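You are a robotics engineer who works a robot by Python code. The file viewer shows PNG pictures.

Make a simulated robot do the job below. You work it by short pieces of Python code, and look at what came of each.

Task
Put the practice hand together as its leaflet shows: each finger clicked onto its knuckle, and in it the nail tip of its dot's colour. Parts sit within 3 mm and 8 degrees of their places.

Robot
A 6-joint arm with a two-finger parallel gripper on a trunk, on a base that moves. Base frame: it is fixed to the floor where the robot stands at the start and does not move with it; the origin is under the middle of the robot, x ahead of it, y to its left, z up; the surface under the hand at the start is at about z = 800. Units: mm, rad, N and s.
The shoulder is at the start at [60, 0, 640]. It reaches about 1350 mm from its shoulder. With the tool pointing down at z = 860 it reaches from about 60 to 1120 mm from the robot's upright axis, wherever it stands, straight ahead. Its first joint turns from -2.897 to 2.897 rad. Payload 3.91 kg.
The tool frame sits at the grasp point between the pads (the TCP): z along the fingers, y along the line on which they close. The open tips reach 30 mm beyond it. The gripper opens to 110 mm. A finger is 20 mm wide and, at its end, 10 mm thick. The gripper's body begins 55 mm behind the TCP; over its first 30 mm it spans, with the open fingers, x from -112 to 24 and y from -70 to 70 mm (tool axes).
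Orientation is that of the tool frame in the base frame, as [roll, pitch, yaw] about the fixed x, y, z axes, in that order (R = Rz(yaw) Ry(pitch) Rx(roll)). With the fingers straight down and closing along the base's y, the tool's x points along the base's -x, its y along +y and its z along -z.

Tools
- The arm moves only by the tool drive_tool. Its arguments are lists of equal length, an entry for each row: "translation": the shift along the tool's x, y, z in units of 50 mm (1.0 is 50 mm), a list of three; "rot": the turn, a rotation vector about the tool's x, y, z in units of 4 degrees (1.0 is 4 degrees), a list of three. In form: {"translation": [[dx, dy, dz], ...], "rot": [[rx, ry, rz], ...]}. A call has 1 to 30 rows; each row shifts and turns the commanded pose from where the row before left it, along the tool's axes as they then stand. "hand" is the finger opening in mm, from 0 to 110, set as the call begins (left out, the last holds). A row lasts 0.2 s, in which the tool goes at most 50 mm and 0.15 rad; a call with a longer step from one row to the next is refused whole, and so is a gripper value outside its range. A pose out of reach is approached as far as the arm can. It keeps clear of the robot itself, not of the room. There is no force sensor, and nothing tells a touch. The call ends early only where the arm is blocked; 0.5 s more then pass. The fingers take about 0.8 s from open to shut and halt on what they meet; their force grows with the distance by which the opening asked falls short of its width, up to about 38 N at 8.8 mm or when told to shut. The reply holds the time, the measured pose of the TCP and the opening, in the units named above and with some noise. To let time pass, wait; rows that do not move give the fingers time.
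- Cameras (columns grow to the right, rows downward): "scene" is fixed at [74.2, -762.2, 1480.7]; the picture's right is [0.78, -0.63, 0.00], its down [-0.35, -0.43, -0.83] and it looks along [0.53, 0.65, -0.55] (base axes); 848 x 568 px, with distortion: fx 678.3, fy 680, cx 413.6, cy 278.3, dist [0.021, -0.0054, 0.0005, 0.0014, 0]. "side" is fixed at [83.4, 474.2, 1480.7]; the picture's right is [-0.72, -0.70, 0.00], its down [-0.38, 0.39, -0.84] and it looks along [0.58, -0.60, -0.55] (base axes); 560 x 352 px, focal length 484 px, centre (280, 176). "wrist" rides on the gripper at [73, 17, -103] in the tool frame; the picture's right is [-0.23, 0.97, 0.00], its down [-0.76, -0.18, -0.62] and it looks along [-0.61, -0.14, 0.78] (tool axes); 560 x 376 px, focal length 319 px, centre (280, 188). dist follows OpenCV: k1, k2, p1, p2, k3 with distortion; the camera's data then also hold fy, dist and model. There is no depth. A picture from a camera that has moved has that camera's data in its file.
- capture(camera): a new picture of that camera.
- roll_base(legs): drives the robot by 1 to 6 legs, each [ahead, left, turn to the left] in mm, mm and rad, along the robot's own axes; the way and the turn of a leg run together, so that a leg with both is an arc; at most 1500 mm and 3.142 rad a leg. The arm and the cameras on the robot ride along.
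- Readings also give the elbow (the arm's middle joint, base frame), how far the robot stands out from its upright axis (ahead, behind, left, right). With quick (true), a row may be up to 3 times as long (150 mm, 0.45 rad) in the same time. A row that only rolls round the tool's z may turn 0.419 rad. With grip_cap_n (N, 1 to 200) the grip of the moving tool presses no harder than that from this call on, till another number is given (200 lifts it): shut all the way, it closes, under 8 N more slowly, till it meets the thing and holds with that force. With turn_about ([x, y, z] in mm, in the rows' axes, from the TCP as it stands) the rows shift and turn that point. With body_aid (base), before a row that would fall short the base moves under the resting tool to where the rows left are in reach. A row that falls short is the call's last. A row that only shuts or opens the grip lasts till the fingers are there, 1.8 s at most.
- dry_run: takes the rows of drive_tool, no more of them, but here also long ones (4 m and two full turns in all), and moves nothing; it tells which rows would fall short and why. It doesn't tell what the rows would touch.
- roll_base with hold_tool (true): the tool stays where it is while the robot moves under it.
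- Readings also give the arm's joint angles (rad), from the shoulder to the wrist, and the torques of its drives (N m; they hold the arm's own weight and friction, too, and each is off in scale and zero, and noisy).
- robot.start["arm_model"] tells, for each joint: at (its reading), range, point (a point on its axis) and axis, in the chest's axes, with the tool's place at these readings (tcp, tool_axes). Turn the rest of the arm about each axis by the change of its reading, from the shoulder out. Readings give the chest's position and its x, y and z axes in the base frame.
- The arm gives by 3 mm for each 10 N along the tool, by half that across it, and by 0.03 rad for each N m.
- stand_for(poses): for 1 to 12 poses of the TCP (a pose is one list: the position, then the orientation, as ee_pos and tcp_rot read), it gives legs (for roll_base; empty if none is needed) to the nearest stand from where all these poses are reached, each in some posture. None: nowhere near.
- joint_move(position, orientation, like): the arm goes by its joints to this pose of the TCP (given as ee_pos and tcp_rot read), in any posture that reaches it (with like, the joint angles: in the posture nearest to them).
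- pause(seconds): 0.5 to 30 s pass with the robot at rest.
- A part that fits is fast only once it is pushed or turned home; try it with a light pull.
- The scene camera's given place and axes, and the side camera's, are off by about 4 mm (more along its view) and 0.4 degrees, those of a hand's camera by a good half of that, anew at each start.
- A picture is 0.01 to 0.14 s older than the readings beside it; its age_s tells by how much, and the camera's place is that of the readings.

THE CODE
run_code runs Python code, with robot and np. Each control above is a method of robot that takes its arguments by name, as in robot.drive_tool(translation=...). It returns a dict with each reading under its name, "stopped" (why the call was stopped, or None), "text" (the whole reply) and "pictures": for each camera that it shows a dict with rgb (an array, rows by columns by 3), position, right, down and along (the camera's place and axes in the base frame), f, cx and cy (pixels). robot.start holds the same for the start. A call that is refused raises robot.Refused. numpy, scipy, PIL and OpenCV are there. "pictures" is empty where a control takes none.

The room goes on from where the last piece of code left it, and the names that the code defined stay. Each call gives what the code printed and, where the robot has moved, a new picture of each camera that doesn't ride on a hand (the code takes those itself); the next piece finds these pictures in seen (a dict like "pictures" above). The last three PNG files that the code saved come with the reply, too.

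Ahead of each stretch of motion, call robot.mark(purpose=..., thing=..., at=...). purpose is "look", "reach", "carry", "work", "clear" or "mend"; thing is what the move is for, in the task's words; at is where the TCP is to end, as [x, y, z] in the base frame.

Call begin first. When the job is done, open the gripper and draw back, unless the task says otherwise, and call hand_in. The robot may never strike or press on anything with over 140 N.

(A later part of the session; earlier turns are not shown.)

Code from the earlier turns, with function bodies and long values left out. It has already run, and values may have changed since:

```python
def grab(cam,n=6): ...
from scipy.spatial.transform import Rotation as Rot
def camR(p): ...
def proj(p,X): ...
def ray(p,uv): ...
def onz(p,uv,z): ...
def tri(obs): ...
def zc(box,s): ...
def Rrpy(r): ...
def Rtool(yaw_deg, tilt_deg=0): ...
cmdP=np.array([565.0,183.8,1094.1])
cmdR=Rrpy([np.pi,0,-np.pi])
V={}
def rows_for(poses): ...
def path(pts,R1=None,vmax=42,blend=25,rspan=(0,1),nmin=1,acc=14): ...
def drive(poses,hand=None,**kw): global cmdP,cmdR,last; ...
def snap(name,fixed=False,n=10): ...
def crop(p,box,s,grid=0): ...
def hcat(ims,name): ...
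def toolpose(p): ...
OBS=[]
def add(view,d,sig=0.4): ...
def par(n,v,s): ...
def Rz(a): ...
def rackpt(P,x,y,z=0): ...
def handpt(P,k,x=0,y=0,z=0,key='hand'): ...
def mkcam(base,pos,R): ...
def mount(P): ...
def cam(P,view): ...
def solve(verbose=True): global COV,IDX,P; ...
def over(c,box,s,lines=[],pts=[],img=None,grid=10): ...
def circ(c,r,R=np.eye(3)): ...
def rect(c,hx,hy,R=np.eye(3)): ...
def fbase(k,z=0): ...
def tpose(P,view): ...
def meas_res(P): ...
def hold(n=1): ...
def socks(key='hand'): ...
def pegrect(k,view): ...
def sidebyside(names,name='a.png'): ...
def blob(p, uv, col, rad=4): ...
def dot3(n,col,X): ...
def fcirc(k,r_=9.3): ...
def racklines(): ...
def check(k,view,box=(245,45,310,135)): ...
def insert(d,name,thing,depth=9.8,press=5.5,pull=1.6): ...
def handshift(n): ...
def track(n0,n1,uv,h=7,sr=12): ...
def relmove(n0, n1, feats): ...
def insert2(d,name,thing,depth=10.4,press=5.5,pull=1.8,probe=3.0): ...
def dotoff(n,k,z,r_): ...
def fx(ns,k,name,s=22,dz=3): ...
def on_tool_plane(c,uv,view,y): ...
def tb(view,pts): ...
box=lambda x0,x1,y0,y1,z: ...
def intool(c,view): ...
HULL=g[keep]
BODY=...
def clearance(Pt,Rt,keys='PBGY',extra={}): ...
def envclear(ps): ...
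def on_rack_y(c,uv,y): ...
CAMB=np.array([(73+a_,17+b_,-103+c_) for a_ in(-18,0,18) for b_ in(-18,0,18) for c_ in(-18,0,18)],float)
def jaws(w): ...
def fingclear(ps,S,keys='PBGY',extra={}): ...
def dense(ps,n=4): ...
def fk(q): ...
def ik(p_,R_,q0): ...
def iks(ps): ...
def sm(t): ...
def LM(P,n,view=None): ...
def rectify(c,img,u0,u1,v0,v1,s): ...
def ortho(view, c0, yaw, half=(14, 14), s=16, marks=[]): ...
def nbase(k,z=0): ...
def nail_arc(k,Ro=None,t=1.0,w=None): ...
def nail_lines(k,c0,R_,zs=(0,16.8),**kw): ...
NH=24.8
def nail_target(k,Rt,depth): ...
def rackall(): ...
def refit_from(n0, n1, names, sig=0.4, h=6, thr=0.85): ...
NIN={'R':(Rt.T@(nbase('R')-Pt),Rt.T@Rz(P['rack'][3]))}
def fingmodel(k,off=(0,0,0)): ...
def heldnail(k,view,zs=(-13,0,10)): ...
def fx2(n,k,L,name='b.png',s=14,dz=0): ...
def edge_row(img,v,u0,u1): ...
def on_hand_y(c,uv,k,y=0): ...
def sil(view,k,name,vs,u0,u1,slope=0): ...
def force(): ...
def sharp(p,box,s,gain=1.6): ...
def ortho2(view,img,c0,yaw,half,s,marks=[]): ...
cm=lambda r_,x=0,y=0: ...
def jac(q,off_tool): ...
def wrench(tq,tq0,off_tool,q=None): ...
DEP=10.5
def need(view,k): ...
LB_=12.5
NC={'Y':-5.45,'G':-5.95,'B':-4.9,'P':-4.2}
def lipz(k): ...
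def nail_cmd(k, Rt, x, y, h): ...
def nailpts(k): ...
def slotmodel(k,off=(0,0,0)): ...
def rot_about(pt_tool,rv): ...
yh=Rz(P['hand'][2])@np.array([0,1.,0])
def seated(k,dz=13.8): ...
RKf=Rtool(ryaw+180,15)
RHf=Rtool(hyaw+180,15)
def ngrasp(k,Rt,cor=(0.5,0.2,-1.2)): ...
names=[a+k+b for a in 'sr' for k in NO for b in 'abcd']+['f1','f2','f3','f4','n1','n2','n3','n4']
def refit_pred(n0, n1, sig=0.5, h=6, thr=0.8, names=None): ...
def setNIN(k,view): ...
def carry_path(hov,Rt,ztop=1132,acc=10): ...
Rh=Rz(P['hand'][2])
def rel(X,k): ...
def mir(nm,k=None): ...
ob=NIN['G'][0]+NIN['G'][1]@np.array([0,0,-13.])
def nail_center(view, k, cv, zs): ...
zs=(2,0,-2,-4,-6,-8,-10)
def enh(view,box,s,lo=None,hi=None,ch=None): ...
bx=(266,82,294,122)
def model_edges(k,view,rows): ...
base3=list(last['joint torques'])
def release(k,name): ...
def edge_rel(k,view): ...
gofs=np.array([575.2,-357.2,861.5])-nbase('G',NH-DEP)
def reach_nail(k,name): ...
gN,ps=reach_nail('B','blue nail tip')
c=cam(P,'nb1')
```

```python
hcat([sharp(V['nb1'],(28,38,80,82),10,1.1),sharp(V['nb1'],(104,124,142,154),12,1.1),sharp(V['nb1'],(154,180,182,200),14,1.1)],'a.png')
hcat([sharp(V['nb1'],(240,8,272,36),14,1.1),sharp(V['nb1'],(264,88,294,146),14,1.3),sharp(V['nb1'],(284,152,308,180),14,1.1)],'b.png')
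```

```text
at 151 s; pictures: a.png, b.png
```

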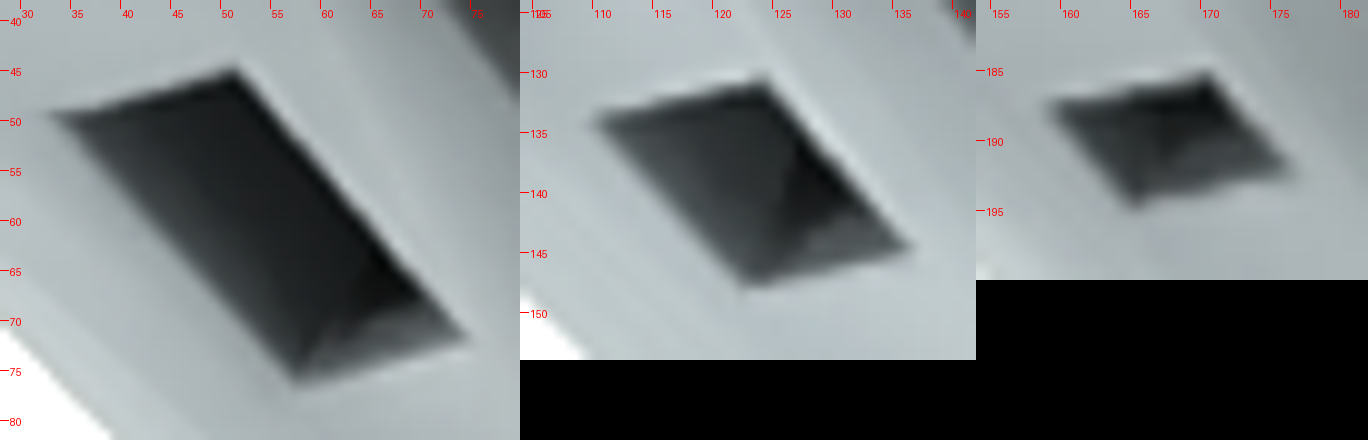

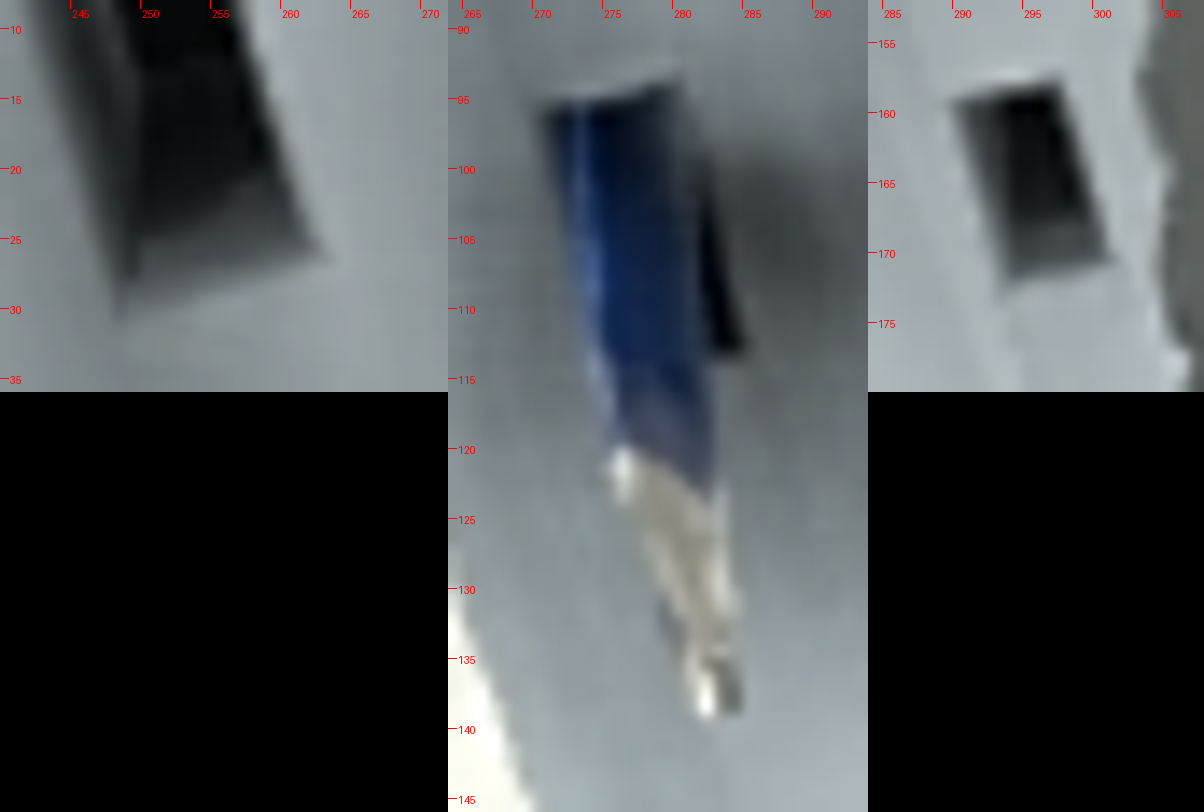

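```python
par('v_nb1',np.zeros(6),[1.5]*3+[0.0012]*3)
add('nb1',{'rGc':(33.0,49.5),'rGd':(51.7,44.4),'rGa':(75.0,71.9),'rGb':(57.8,76.8),'rYc':(109.7,133.7),'rYd':(124.4,130.4),'rYa':(136.8,144.9),'rYb':(122.8,148.1),
 'rPc':(158.8,187.4),'rPd':(170.8,185.2),'rPa':(177.1,192.6),'rPb':(165.0,194.9),'sBc':(270.4,95.6),'sBd':(280.3,93.5),'sBa':(285.4,113.4),'sYc':(289.9,159.0),'sYd':(297.7,157.6),'sYa':(301.5,170.6),'sYb':(293.8,172.2)},0.5)
solve(False); c=cam(P,'nb1')
print({o[1]:(o[2]-proj(c,LM(P,o[1]))[0]).round(1).tolist() for o in OBS if o[0]=='nb1'})
d=need('nb1','B'); print(P['off'],P['v_nb1'][3:]*1000)
print('G ref',end=' '); need('ng1','G'); need('ng2','G'); need('ng3','G')
hcat([over(c,(264,88,294,146),14,nail_lines('B',nbase('B'),Rz(P['rack'][3]),(0,16.8))+racklines(),img=V['nb1'],grid=5)],'a.png')
```

```text
{'rGc': [-0.4, -0.1], 'rGd': [-0.4, 0.0], 'rGa': [0.1, 0.5], 'rGb': [0.5, 0.7], 'rYc': [0.0, -0.2], 'rYd': [-0.3, -0.1], 'rYa': [-0.2, -0.1], 'rYb': [0.2, -0.1], 'rPc': [0.6, -0.1], 'rPd': [0.1, 0.2], 'rPa': [0.0, -0.0], 'rPb': [0.1, -0.0], 'sBc': [-0.1, -0.2], 'sBd': [0.1, -0.1], 'sBa': [-0.3, -0.2], 'sYc': [0.1, -0.2], 'sYd': [-0.1, -0.0], 'sYa': [0.1, -0.2], 'sYb': [-0.0, -0.1]}
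dev [ 0.62 -0.56  0.72] need [  0.1   -0.   -10.16]
[-1.03 -0.55  1.71] [ 0.54  0.54 -1.6 ]
G ref dev [-0.31 -0.8   0.9 ] need [ -0.45   1.89 -10.3 ]
dev [ 0.73 -1.15  1.71] need [-1.19  0.55 -0.21]
dev [ 0.83 -1.03  1.53] need [-0.45  0.05  0.3 ]
at 151 s; pictures: a.png
```

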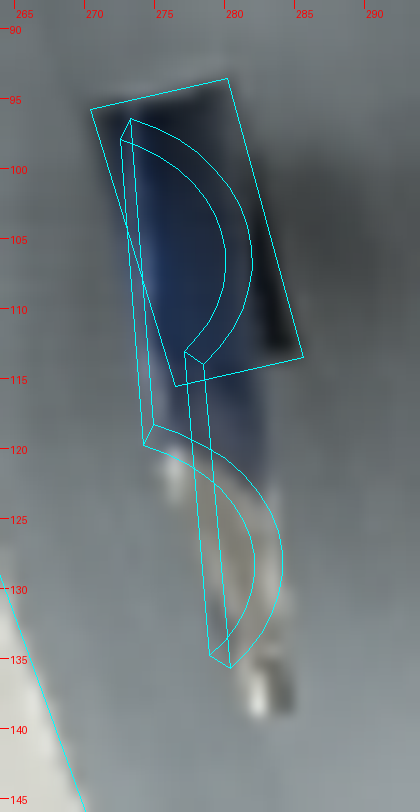

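```python
drive(path([cmdP+[-0.35,0.2,-10.8]],nmin=2),hand=12)
snap('nb2')
refit_pred('nb1','nb2',thr=0.9)
need('nb2','B')
c=cam(P,'nb2')
hcat([over(c,(250,90,310,160),12,nail_lines('B',nbase('B'),Rz(P['rack'][3]),(0,16.8))+racklines(),img=V['nb2'],grid=5),sharp(V['nb2'],(250,90,310,160),12)],'a.png')
```

```text
n 2 t 151.7 stop None cmd [ 577.62 -457.57  861.7 ] meas [576.7, -459.2, 865.2] err [-0.92 -1.63  3.5 ] rot err deg [0.12 0.31 0.22] w 12.3 tq [0.02, -39.82, -0.27, -19.48, 0.38, 0.4, -0.06]
cam in tool (meas) [  72.46   16.88 -103.19]  (cmd) [  73.37   17.04 -106.93] along [-60.6  -14.44  78.23]
tracked {'rGc': [-0.2, -0.2], 'rGd': [-0.2, 0.1], 'rGa': [-0.1, 0.5], 'rGb': [0.2, 0.6], 'rYc': [0.2, -0.3], 'rYd': [-0.0, -0.2], 'rYa': [-0.3, -0.1], 'rYb': [-0.1, -0.0], 'rPc': [0.8, -0.1], 'rPd': [0.5, 0.2], 'rPa': [0.1, 0.2], 'rPb': [-0.1, -0.0], 'sBc': [0.2, -0.2], 'sBd': [0.3, -0.4], 'sYc': [-1.1, -0.2]}
dev [ 0.36 -0.73  2.09]
dev [ 0.36 -0.73  2.09] need [ 0.74 -0.1  -0.78]
at 152 s; pictures: scene, side, a.png
```

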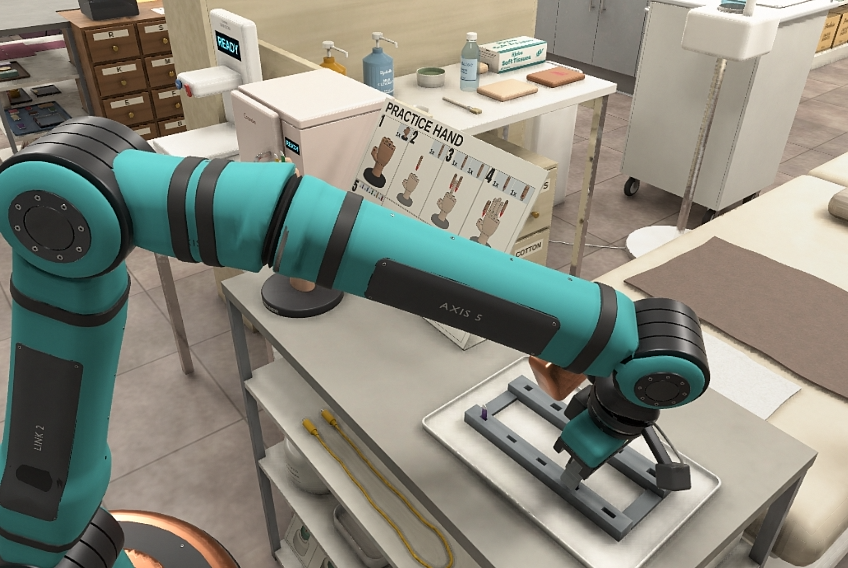

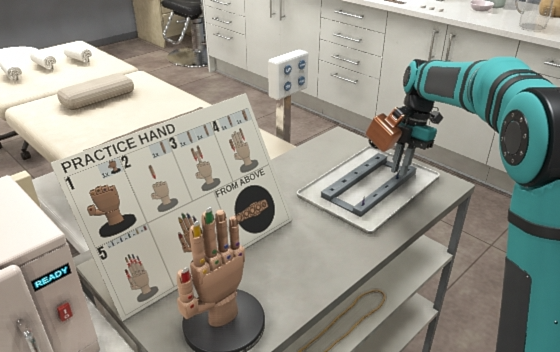

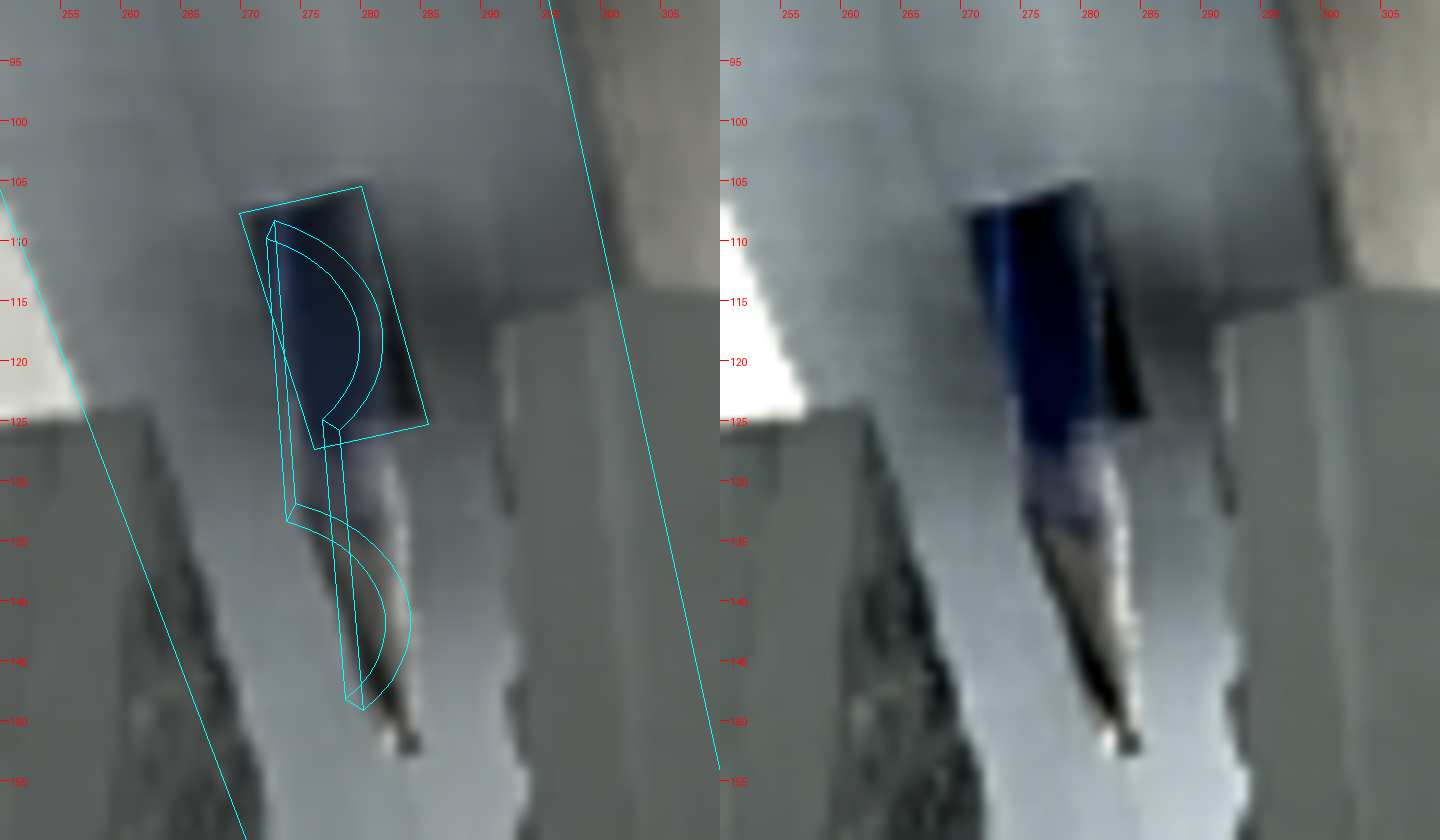

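```python
tq_open=list(last['joint torques'])
drive(hold(1),hand=0)
snap('nb3',True)
refit_pred('nb2','nb3',thr=0.9,names=[n_ for n_ in names if n_[0]=='r' or n_[:2]=='sB'])
need('nb3','B')
print(wrench(last['joint torques'],tq_open,np.array([0,0,40.]))[0])
setNIN('B','nb3')
c=cam(P,'nb3')
hcat([over(c,(250,90,310,160),12,nail_lines('B',nbase('B'),Rz(P['rack'][3]),(0,16.8))+racklines(),img=V['nb3'],grid=5),sharp(V['nb3'],(250,90,310,160),12)],'a.png')
```

```text
n 1 t 152.2 stop None cmd [ 577.62 -457.57  861.7 ] meas [577.2, -459.3, 865.2] err [-0.42 -1.73  3.5 ] rot err deg [0.12 0.09 0.16] w 1.8 tq [1.35, -39.02, -0.3, -17.75, 0.0, 0.55, -0.08]
cam in tool (meas) [  72.67   16.57 -103.21]  (cmd) [  73.69   16.65 -106.92] along [-60.73 -14.2   78.16]
tracked {'rGc': [-0.1, 0.1], 'rGd': [0.1, 0.2], 'rGa': [-0.3, 0.5], 'rGb': [0.3, 0.7], 'rYc': [-0.1, -0.4], 'rYd': [-0.1, -0.3], 'rYa': [-0.4, -0.2], 'rYb': [-0.2, 0.0], 'rPc': [0.6, -0.2], 'rPd': [0.3, 0.1], 'rPa': [-0.1, 0.1], 'rPb': [-0.1, 0.0], 'sBc': [-0.0, -0.4], 'sBd': [0.4, -0.6]}
dev [ 1.03 -0.62  1.75]
dev [ 1.03 -0.62  1.75] need [-0.05 -0.24 -0.49]
[1.86 0.17 2.  ]
(array([ 4.09, -0.17, 44.22]), array([[ 0.  , -0.97, -0.26],
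       [-1.  , -0.  ,  0.  ],
       [-0.  ,  0.26, -0.97]]))
at 152 s; pictures: scene, side, a.png
```

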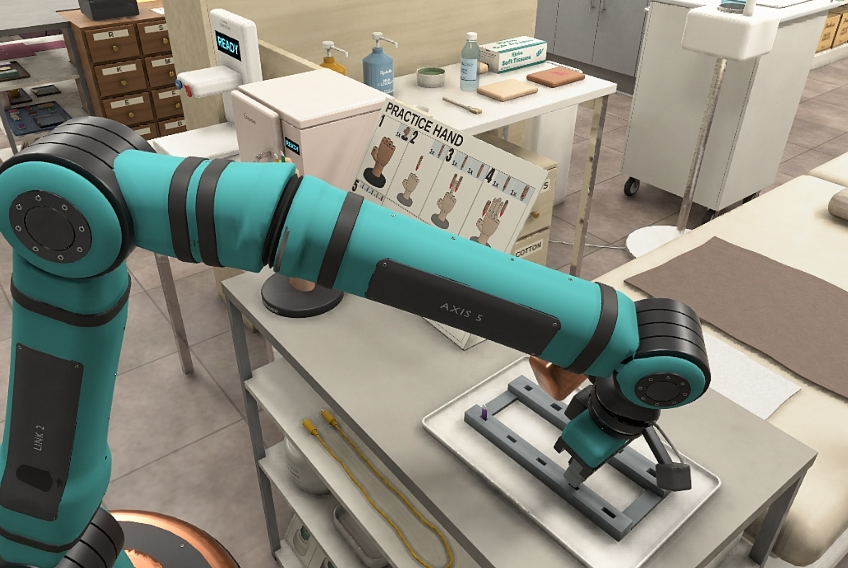

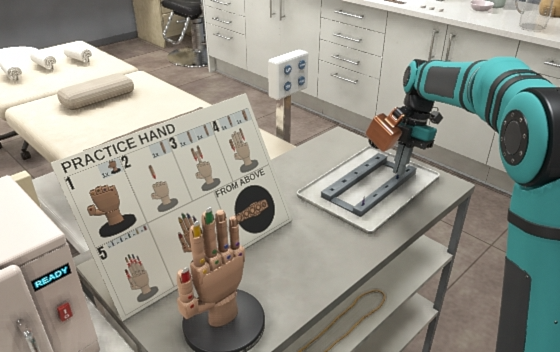

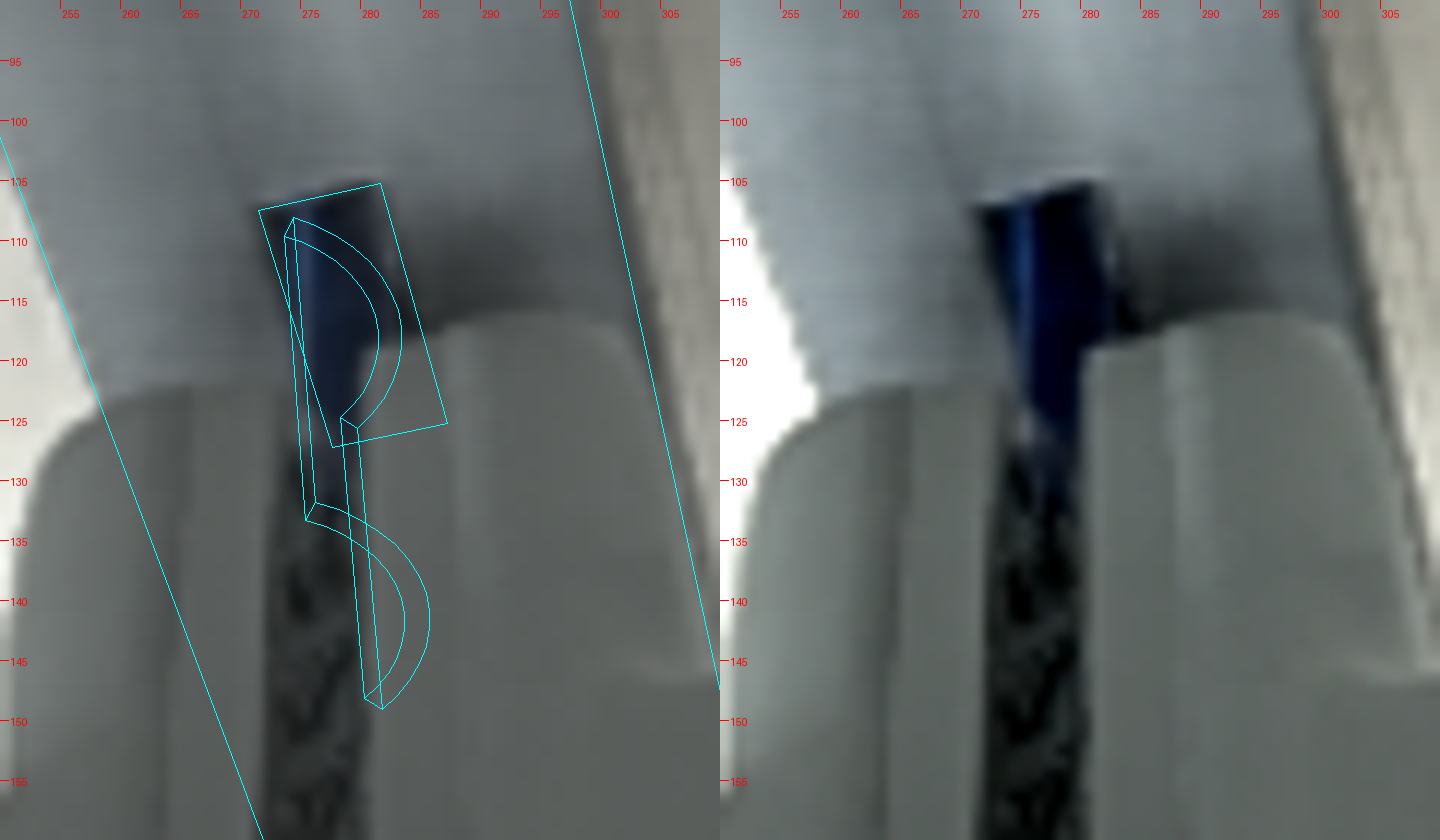

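```python
RHl=Rot.from_rotvec(np.radians(-3.0)*yh).as_matrix()@RHf
def edge_cmd(k,Rt,x,y,h): return handpt(P,k,NC[k]+x,y,lipz(k)+h)-Rt@(NIN[k][0]+NIN[k][1]@np.array([0,0,-LB_]))-P['off']
hov=edge_cmd('B',RHl,-0.7,2.3,4.8); seatN=edge_cmd('B',RHl,1.0,2.7,-8.5); print(hov,seatN)
ps=carry_path(hov,RHl,1122); print(len(ps),[p_.round(1) for p_,_ in ps[:3]+ps[-6:]])
real=lambda ps:[(p_+P['off']+[0,-2.5,0],R_) for p_,R_ in ps]
S_=np.r_[HULL,BODY,CAMB,jaws(2)]
print(envclear(dense(ps)),fingclear(real(dense(ps)),S_,'PGYR',{'Y':14,'R':14,'G':14}),fingclear(real(dense(ps)),nailpts('B'),'PGYR',{'Y':14,'R':14,'G':14}),fingclear(real([(seatN,RHl)]),S_,'PGYR',{'Y':14,'R':14,'G':14}),fingclear(real([(seatN,RHl)]),jaws(20),'PGYR',{'Y':14,'R':14,'G':14}))
robot.mark(purpose='carry',thing='blue nail tip',at=[float(x) for x in seatN])
drive(ps)
snap('nb4',True,20); base=list(last['joint torques']); handshift('nb4')
print('D',nail_center('nb4','B','D',zs),'S',nail_center('nb4','B','S',zs))
c=cam(P,'nb4')
fx2('nb4','B',heldnail('B','nb4')+slotmodel('B'),'b.png',14,-6)
bx=(264,80,294,124)
hcat([over(c,bx,16,heldnail('B','nb4')+slotmodel('B',(0,2.8,0)),img=V['nb4'],grid=5),enh('nb4',bx,16,10,170),enh('ng11',bx,16,10,170)],'a.png')
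```

```text
[ 544.14  116.51 1085.66] [ 545.86  116.83 1072.36]
21 [array([ 577.7, -457.6,  868.5]), array([ 577.7, -457.6,  884.9]), array([ 577.6, -453.6,  910.5]), array([ 543.4,   22.1, 1116.4]), array([ 543. ,   62.3, 1121.8]), array([ 543.8,   98.1, 1122. ]), array([ 544.1,  116.2, 1108.9]), array([ 544.1,  116.5, 1092.4]), array([ 544.1,  116.5, 1085.7])]
{'leaflet': (159.2, 38, 7), 'cabinet': (147.6, 83, 5)} (4.0, 'G', 83) (7.7, 'G', 79) (3.6, 'G', 0) (4.2, 'G', 0)
n 21 t 157.8 stop None cmd [ 544.14  116.51 1085.66] meas [542.3, 115.7, 1087.3] err [-1.84 -0.81  1.64] rot err deg [-0.25  0.04 -0.16] w 1.7 tq [0.38, -13.3, -0.49, -20.16, 0.43, -0.09, -0.08]
cam in tool (meas) [  73.93   15.91 -102.84]  (cmd) [  73.84   17.84 -105.08] along [-60.89 -14.14  78.06]
P [-0.05  0.1 ] B [-0.07  0.03] G [-0.28  0.05] Y [-0.17 -0.  ] R [-0.17 -0.12] 
D [0.63, 0.57, 0.55, 0.49, 0.51, 0.48, 0.38] S [-2.12, -1.95, -1.91, -1.87, -1.88, -1.96, -2.03]
at 158 s; pictures: scene, side, b.png, a.png
```

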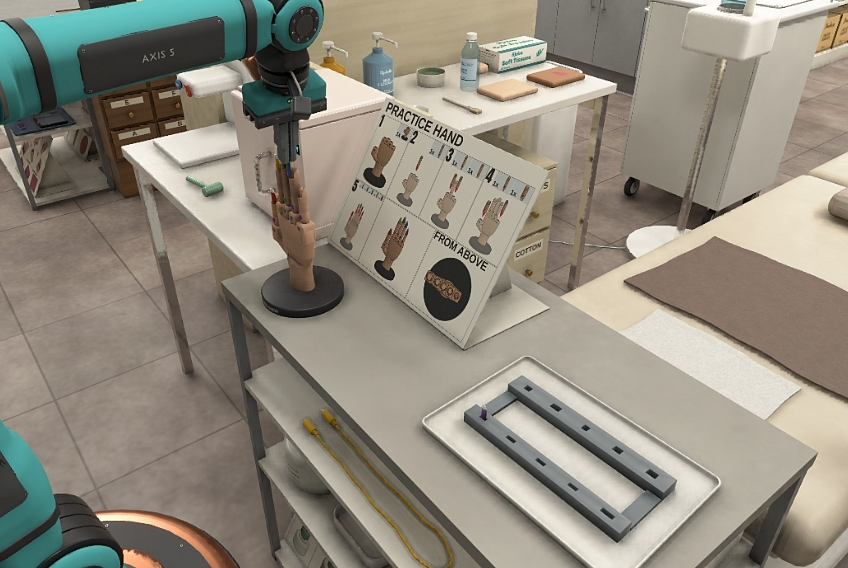

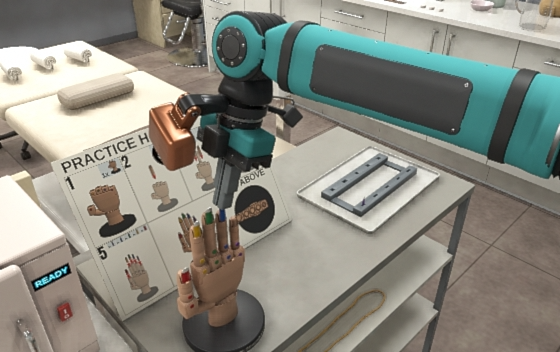

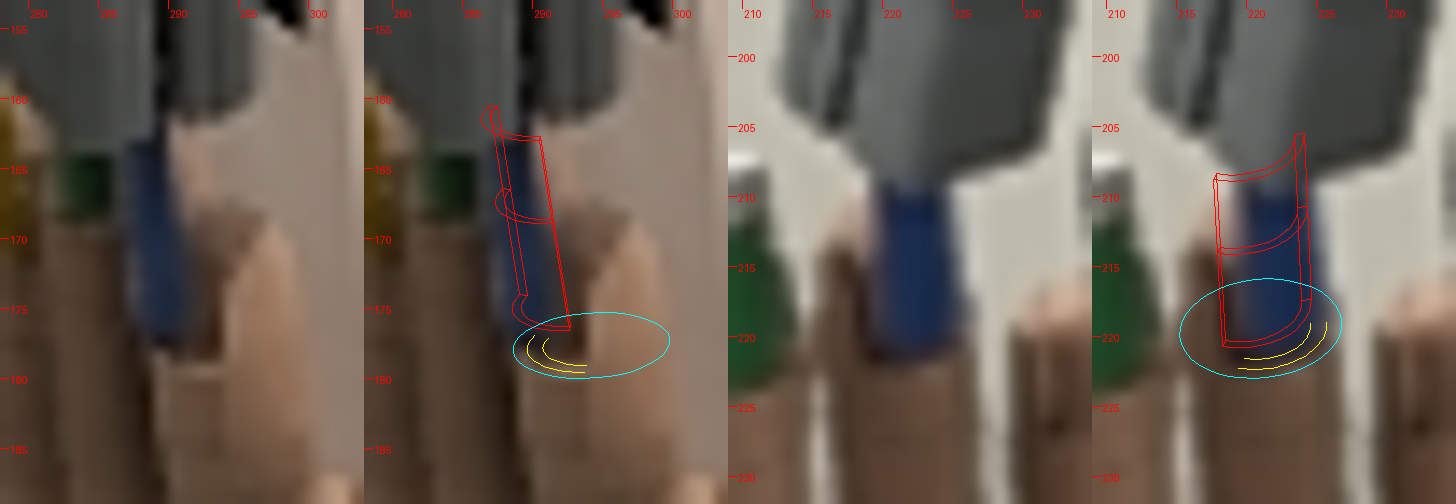

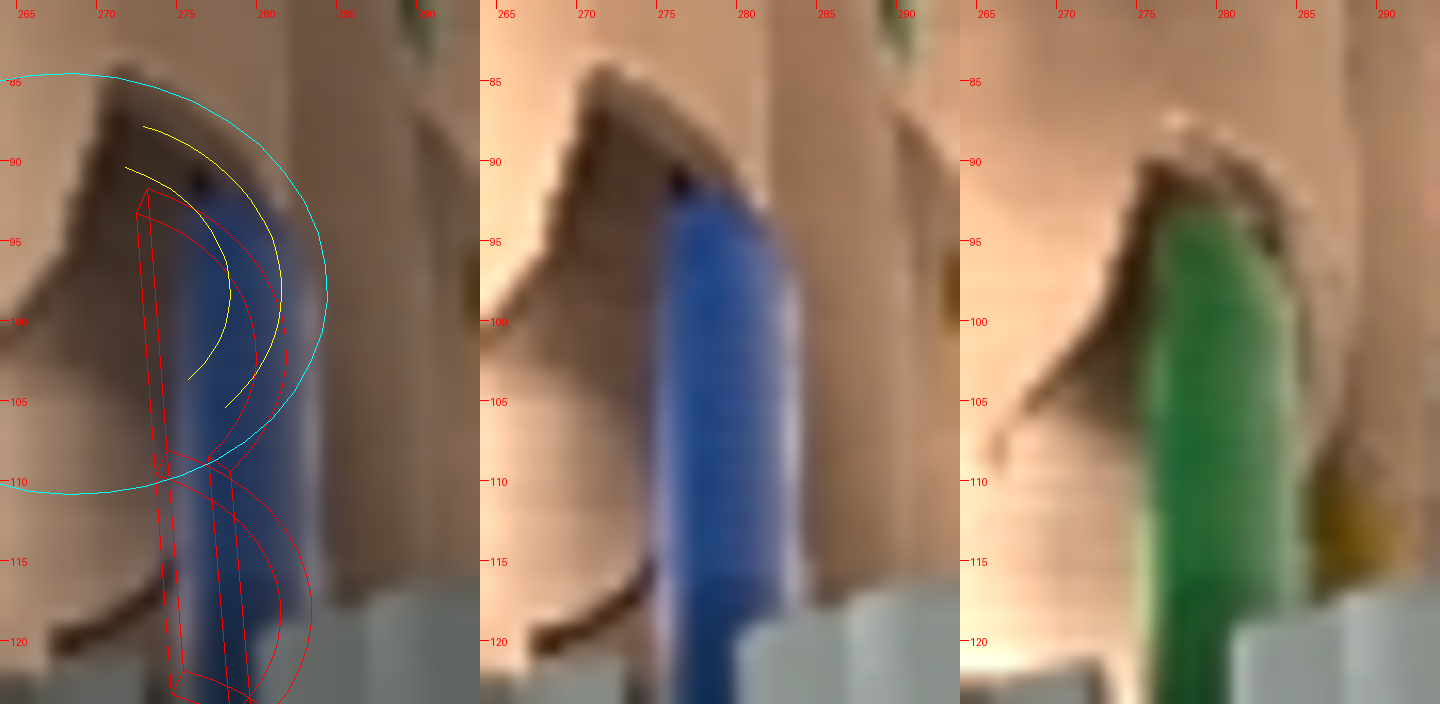

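```python
ob=NIN['B'][0]+NIN['B'][1]@np.array([0,0,-13.])
p1,R1=rot_about(ob,np.radians(-1.7)*yh)
p1=p1+Rh@np.array([2.6,-0.4,-1.8]); print(p1-cmdP)
drive(path([p1],R1,nmin=2))
snap('nb5',True,20)
print(wrench(last['joint torques'],base,ob)[0])
for uv in[(270.6,87),(267.5,120),(262,104)]: q,s_=track('nb4','nb5',uv,4); print(uv,q-np.array(uv),s_)
print('D',nail_center('nb5','B','D',zs),'S',nail_center('nb5','B','S',zs))
hcat([enh('nb5',bx,16,10,170),enh('nb5',bx,16,20,140,0),enh('ng11',bx,16,10,170)],'a.png')
fx2('nb5','B',slotmodel('B'),'b.png',14,-6)
```

```text
[ 0.9  -0.45 -1.92]
n 2 t 158.8 stop None cmd [ 545.04  116.07 1083.74] meas [543.9, 115.7, 1086.5] err [-1.14 -0.37  2.76] rot err deg [-0.1   0.19 -0.24] w 1.7 tq [0.25, -13.83, -0.19, -20.27, 0.58, -0.18, -0.04]
cam in tool (meas) [  73.51   16.63 -103.21]  (cmd) [  72.87   17.65 -106.27] along [-60.63 -14.21  78.25]
[-0.1  -0.47 -0.51]
(270.6, 87) [5.5  2.33] 0.981
(267.5, 120) [-8.    4.33] 0.754
(262, 104) [5.5  2.17] 0.96
D [0.05, 0.09, 0.01, -0.14, -0.31, -0.45, -0.62] S [-0.27, -0.09, -0.14, -0.16, -0.12, -0.14, -0.12]
at 159 s; pictures: scene, side, a.png, b.png
```

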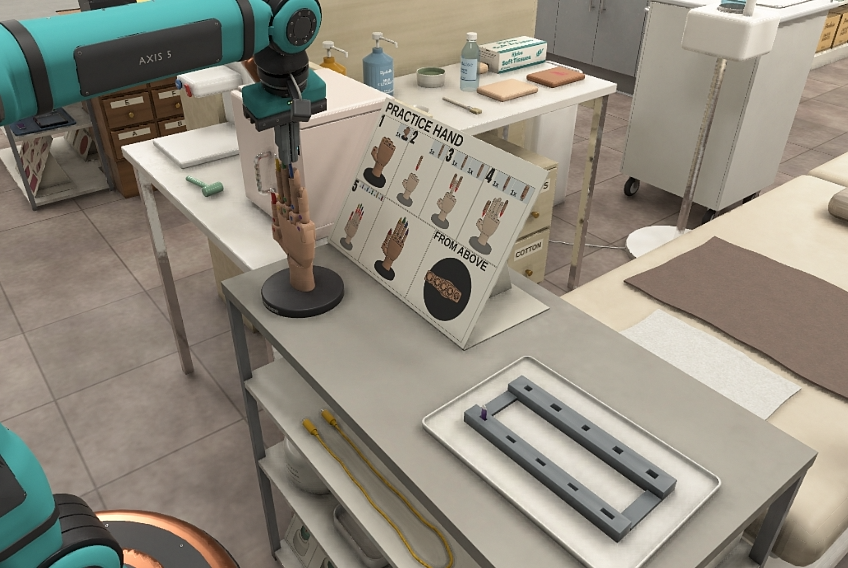

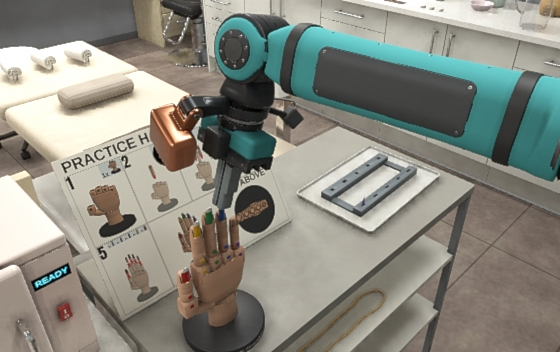

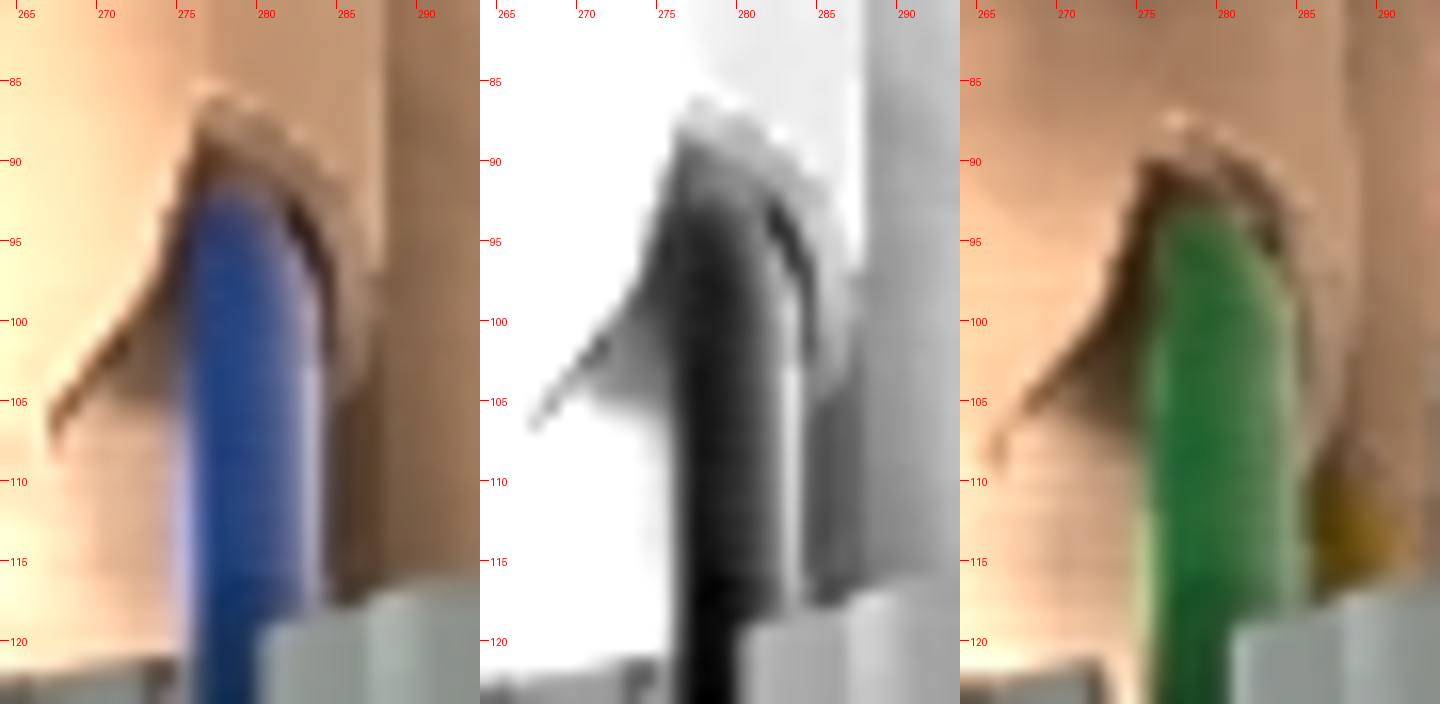

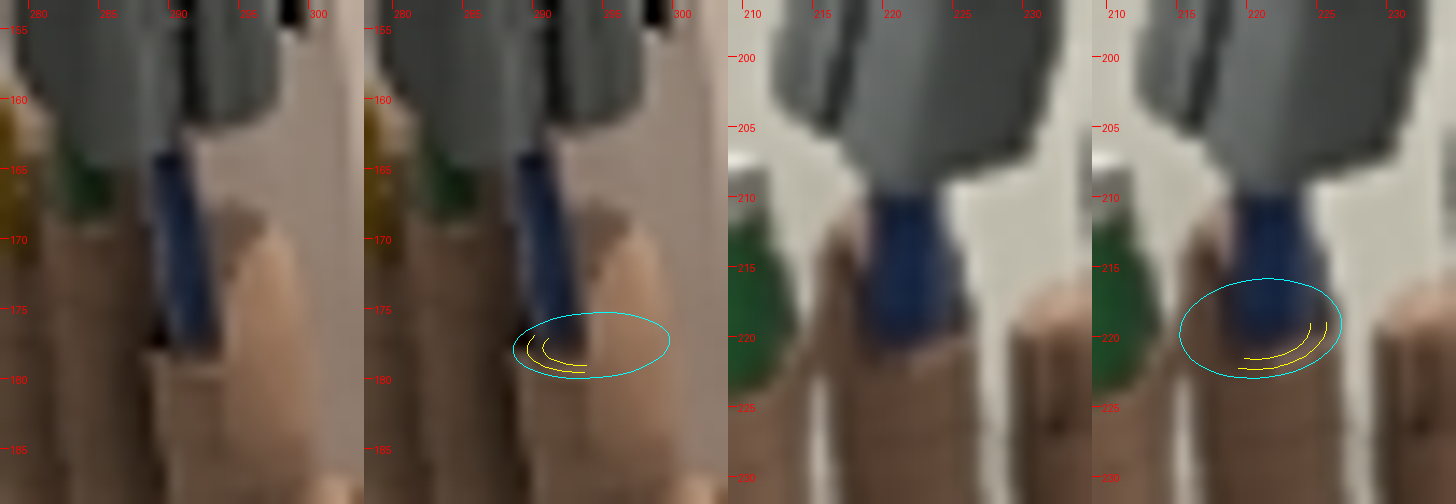

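```python
base3=list(last['joint torques'])
robot.mark(purpose='work',thing='blue nail tip into the ring finger',at=[float(x) for x in cmdP+[-0.2,-0.2,-11.5]])
drive([(cmdP+Rh@np.array([-0.1,-0.15,-1.3]),cmdR),(cmdP+Rh@np.array([-0.15,-0.2,-3.6]),cmdR)])
snap('nb6',True,20)
print(wrench(last['joint torques'],base3,ob)[0])
for uv in[(276,89.3),(267.5,106.2)]: q,s_=track('nb5','nb6',uv,4); print(uv,q-np.array(uv),s_)
print('D',nail_center('nb6','B','D',zs),'S',nail_center('nb6','B','S',zs))
hcat([enh('nb5',bx,16,10,170),enh('nb6',bx,16,10,170),enh('nb6',bx,16,20,140,0)],'a.png')
```

```text
n 2 t 159.6 stop None cmd [ 544.88  115.87 1080.14] meas [543.9, 115.6, 1083.6] err [-0.98 -0.27  3.46] rot err deg [-0.11  0.08 -0.26] w 1.7 tq [0.66, -13.0, -0.17, -19.73, 0.31, -0.15, -0.08]
cam in tool (meas) [  73.21   15.88 -102.7 ]  (cmd) [  72.29   16.89 -106.36] along [-60.65 -14.12  78.24]
[-0.2   0.79  1.18]
(276, 89.3) [0.33 4.17] 0.97
(267.5, 106.2) [-0.17  5.5 ] 0.969
D [0.46, 0.36, 0.39, 0.41, 0.35, 0.27, 0.18] S [-0.33, -0.16, -0.17, -0.21, -0.23, -0.24, -0.16]
at 160 s; pictures: scene, side, a.png
```

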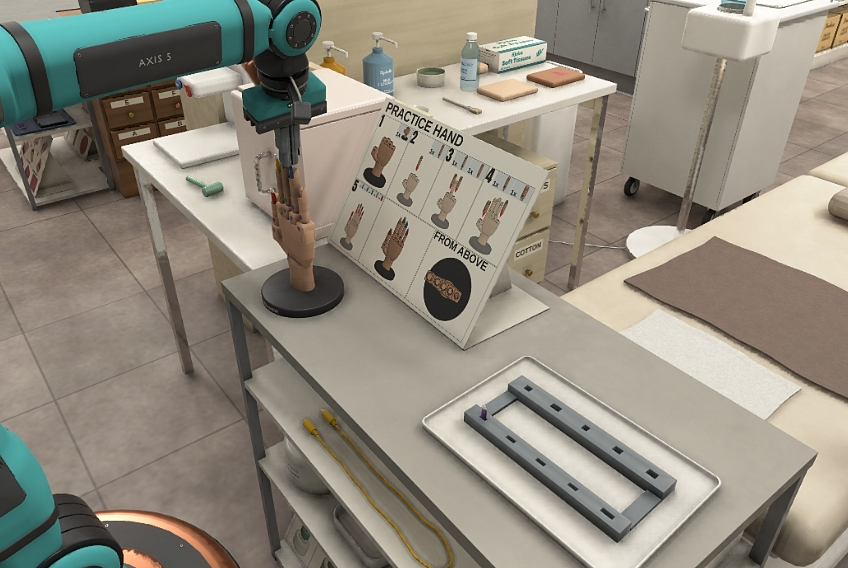

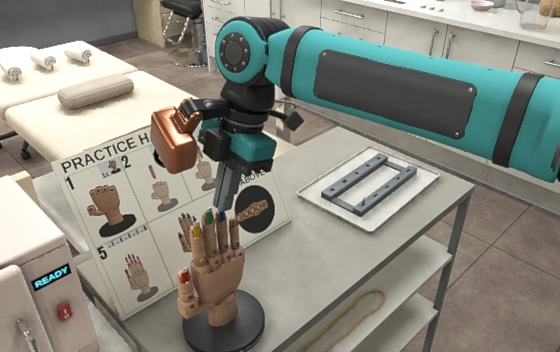

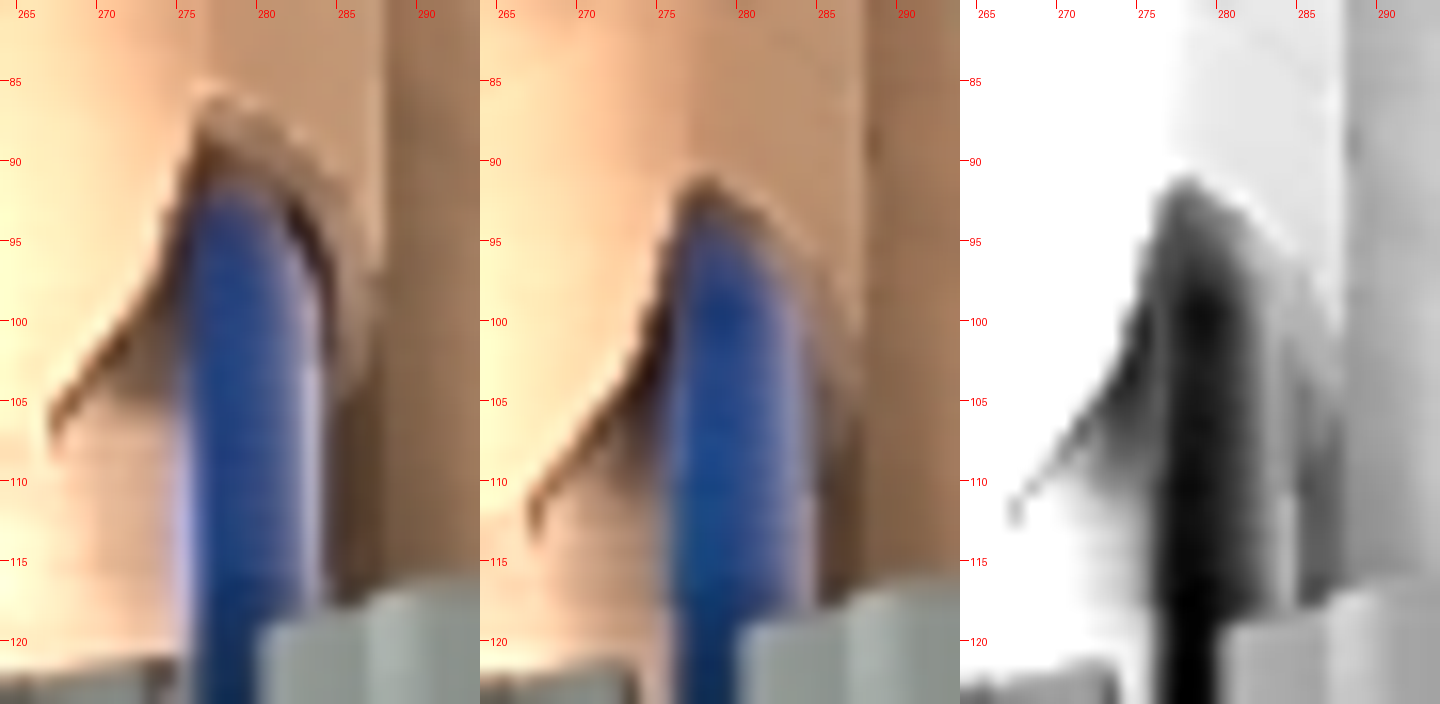

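```python
drive([(cmdP+Rh@np.array([-0.05,0.2,-3.6]),cmdR),(cmdP+Rh@np.array([-0.05,0.3,-7.0]),cmdR),(cmdP+Rh@np.array([-0.05,0.3,-9.1]),cmdR)])
snap('nb7',True,20)
print(wrench(last['joint torques'],base3,ob)[0],edge_rel('B','nb6'),edge_rel('B','nb7'))
for uv in[(277.5,92),(271,106)]: q,s_=track('nb6','nb7',uv,4,14); print(uv,q-np.array(uv),s_)
handshift('nb7')
hcat([enh('nb6',bx,16,10,170),enh('nb7',bx,16,10,170)],'a.png')
fx2('nb7','B',slotmodel('B'),'b.png',14,-3)
```

```text
n 3 t 160.5 stop None cmd [ 544.85  116.18 1071.04] meas [542.8, 115.8, 1075.4] err [-2.05 -0.38  4.36] rot err deg [-0.17 -0.14 -0.21] w 1.7 tq [0.59, -11.23, -0.4, -16.94, 0.21, 0.33, -0.06]
cam in tool (meas) [  73.86   15.45 -102.73]  (cmd) [  72.79   17.65 -107.39] along [-60.77 -14.19  78.14]
[1.12 0.51 5.55] [ 1.74  1.7  -0.6 ] [ 1.69  2.   -9.7 ]
(277.5, 92) [-0.67  9.67] 0.961
(271, 106) [-0.83 10.17] 0.985
P [-0.03  0.13] B [-0.1   0.06] G [-0.25  0.06] Y [-0.17  0.01] R [-0.15 -0.15]
at 160 s; pictures: scene, side, a.png, b.png
```

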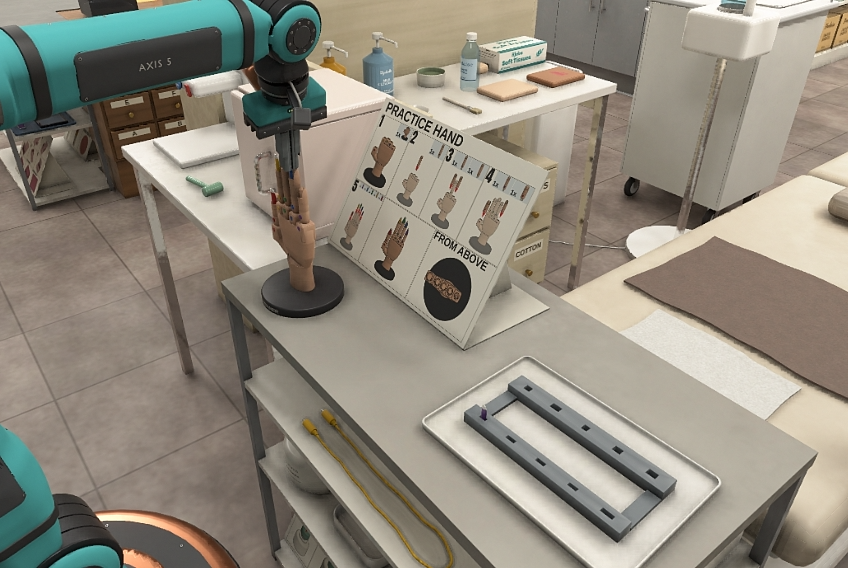

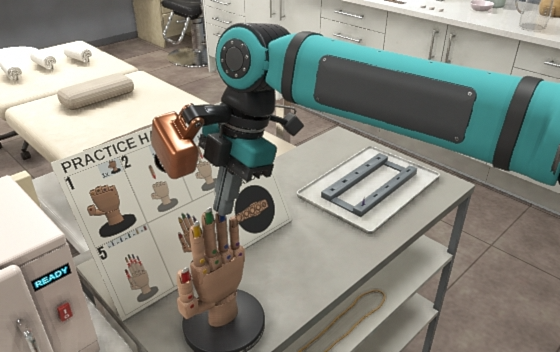

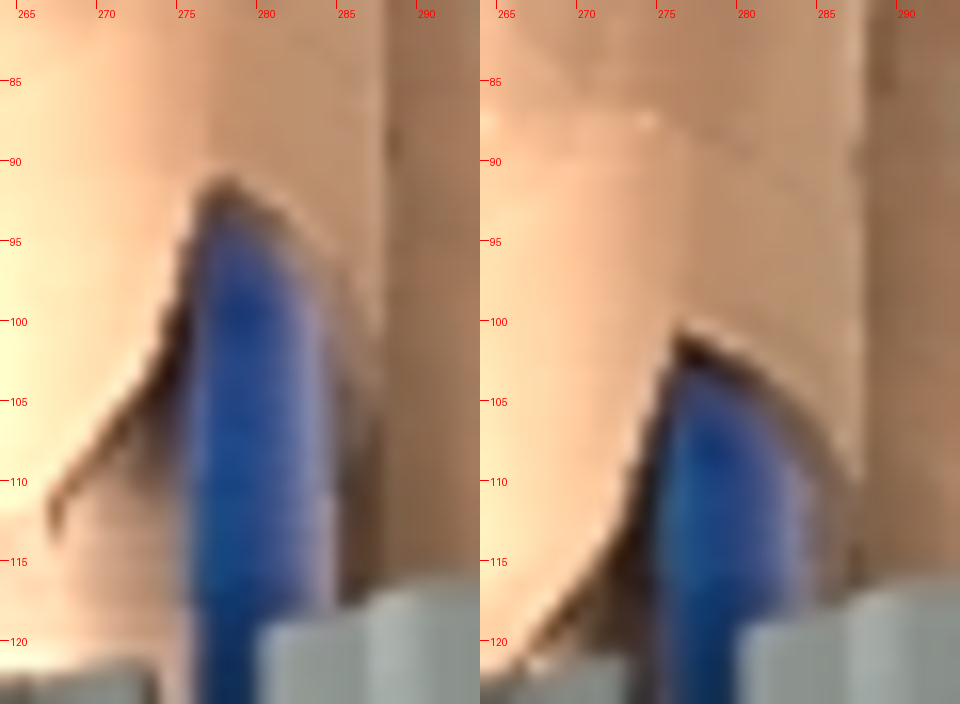

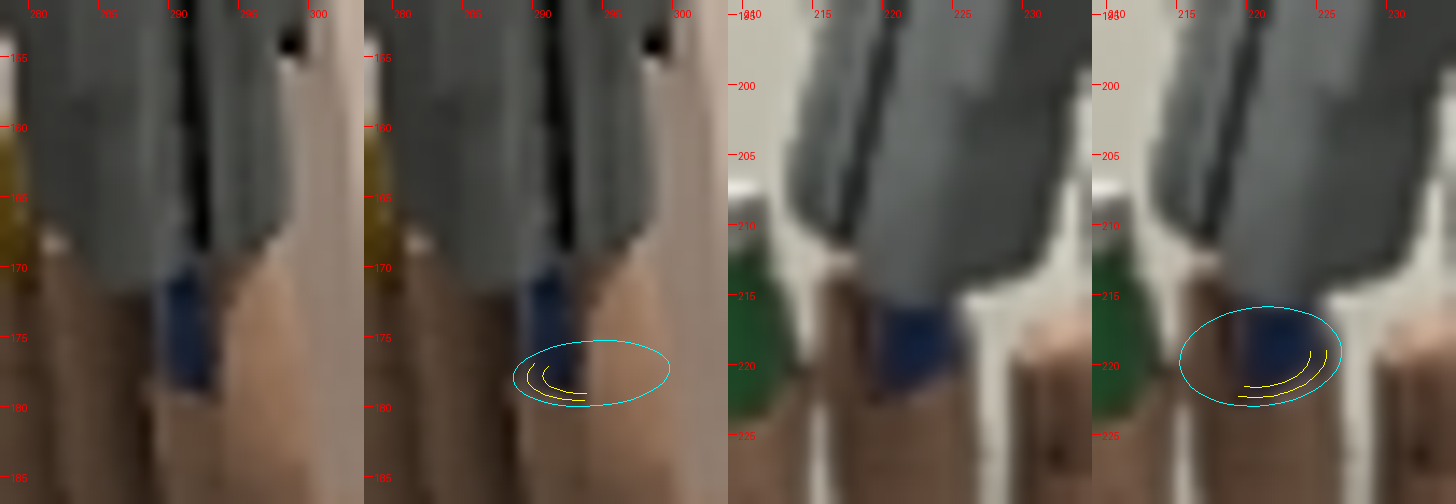

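```python
release('B','blue nail tip')
snap('nb8',True); handshift('nb8')
fx2('nb8','B',seated('B')+seated('G')+slotmodel('B'),'b.png',14,2)
hcat([sharp(V['nb8'],(230,0,320,128),7,1.2)],'a.png')
```

```text
n 6 t 162.1 stop None cmd [ 544.85  113.18 1107.04] meas [542.8, 111.2, 1110.5] err [-2.05 -1.98  3.46] rot err deg [-0.17 -0.14 -0.21] w 19.5 tq [0.38, -13.07, -0.21, -19.96, 0.58, -0.02, -0.08]
cam in tool (meas) [  71.4    18.04 -101.58]  (cmd) [  72.11   20.23 -105.76] along [-60.73 -14.15  78.18]
P [-0.08  0.09] B [-0.07  0.04] G [-0.28  0.03] Y [-0.16 -0.  ] R [-0.16 -0.13]
at 162 s; pictures: scene, side, b.png, a.png
```

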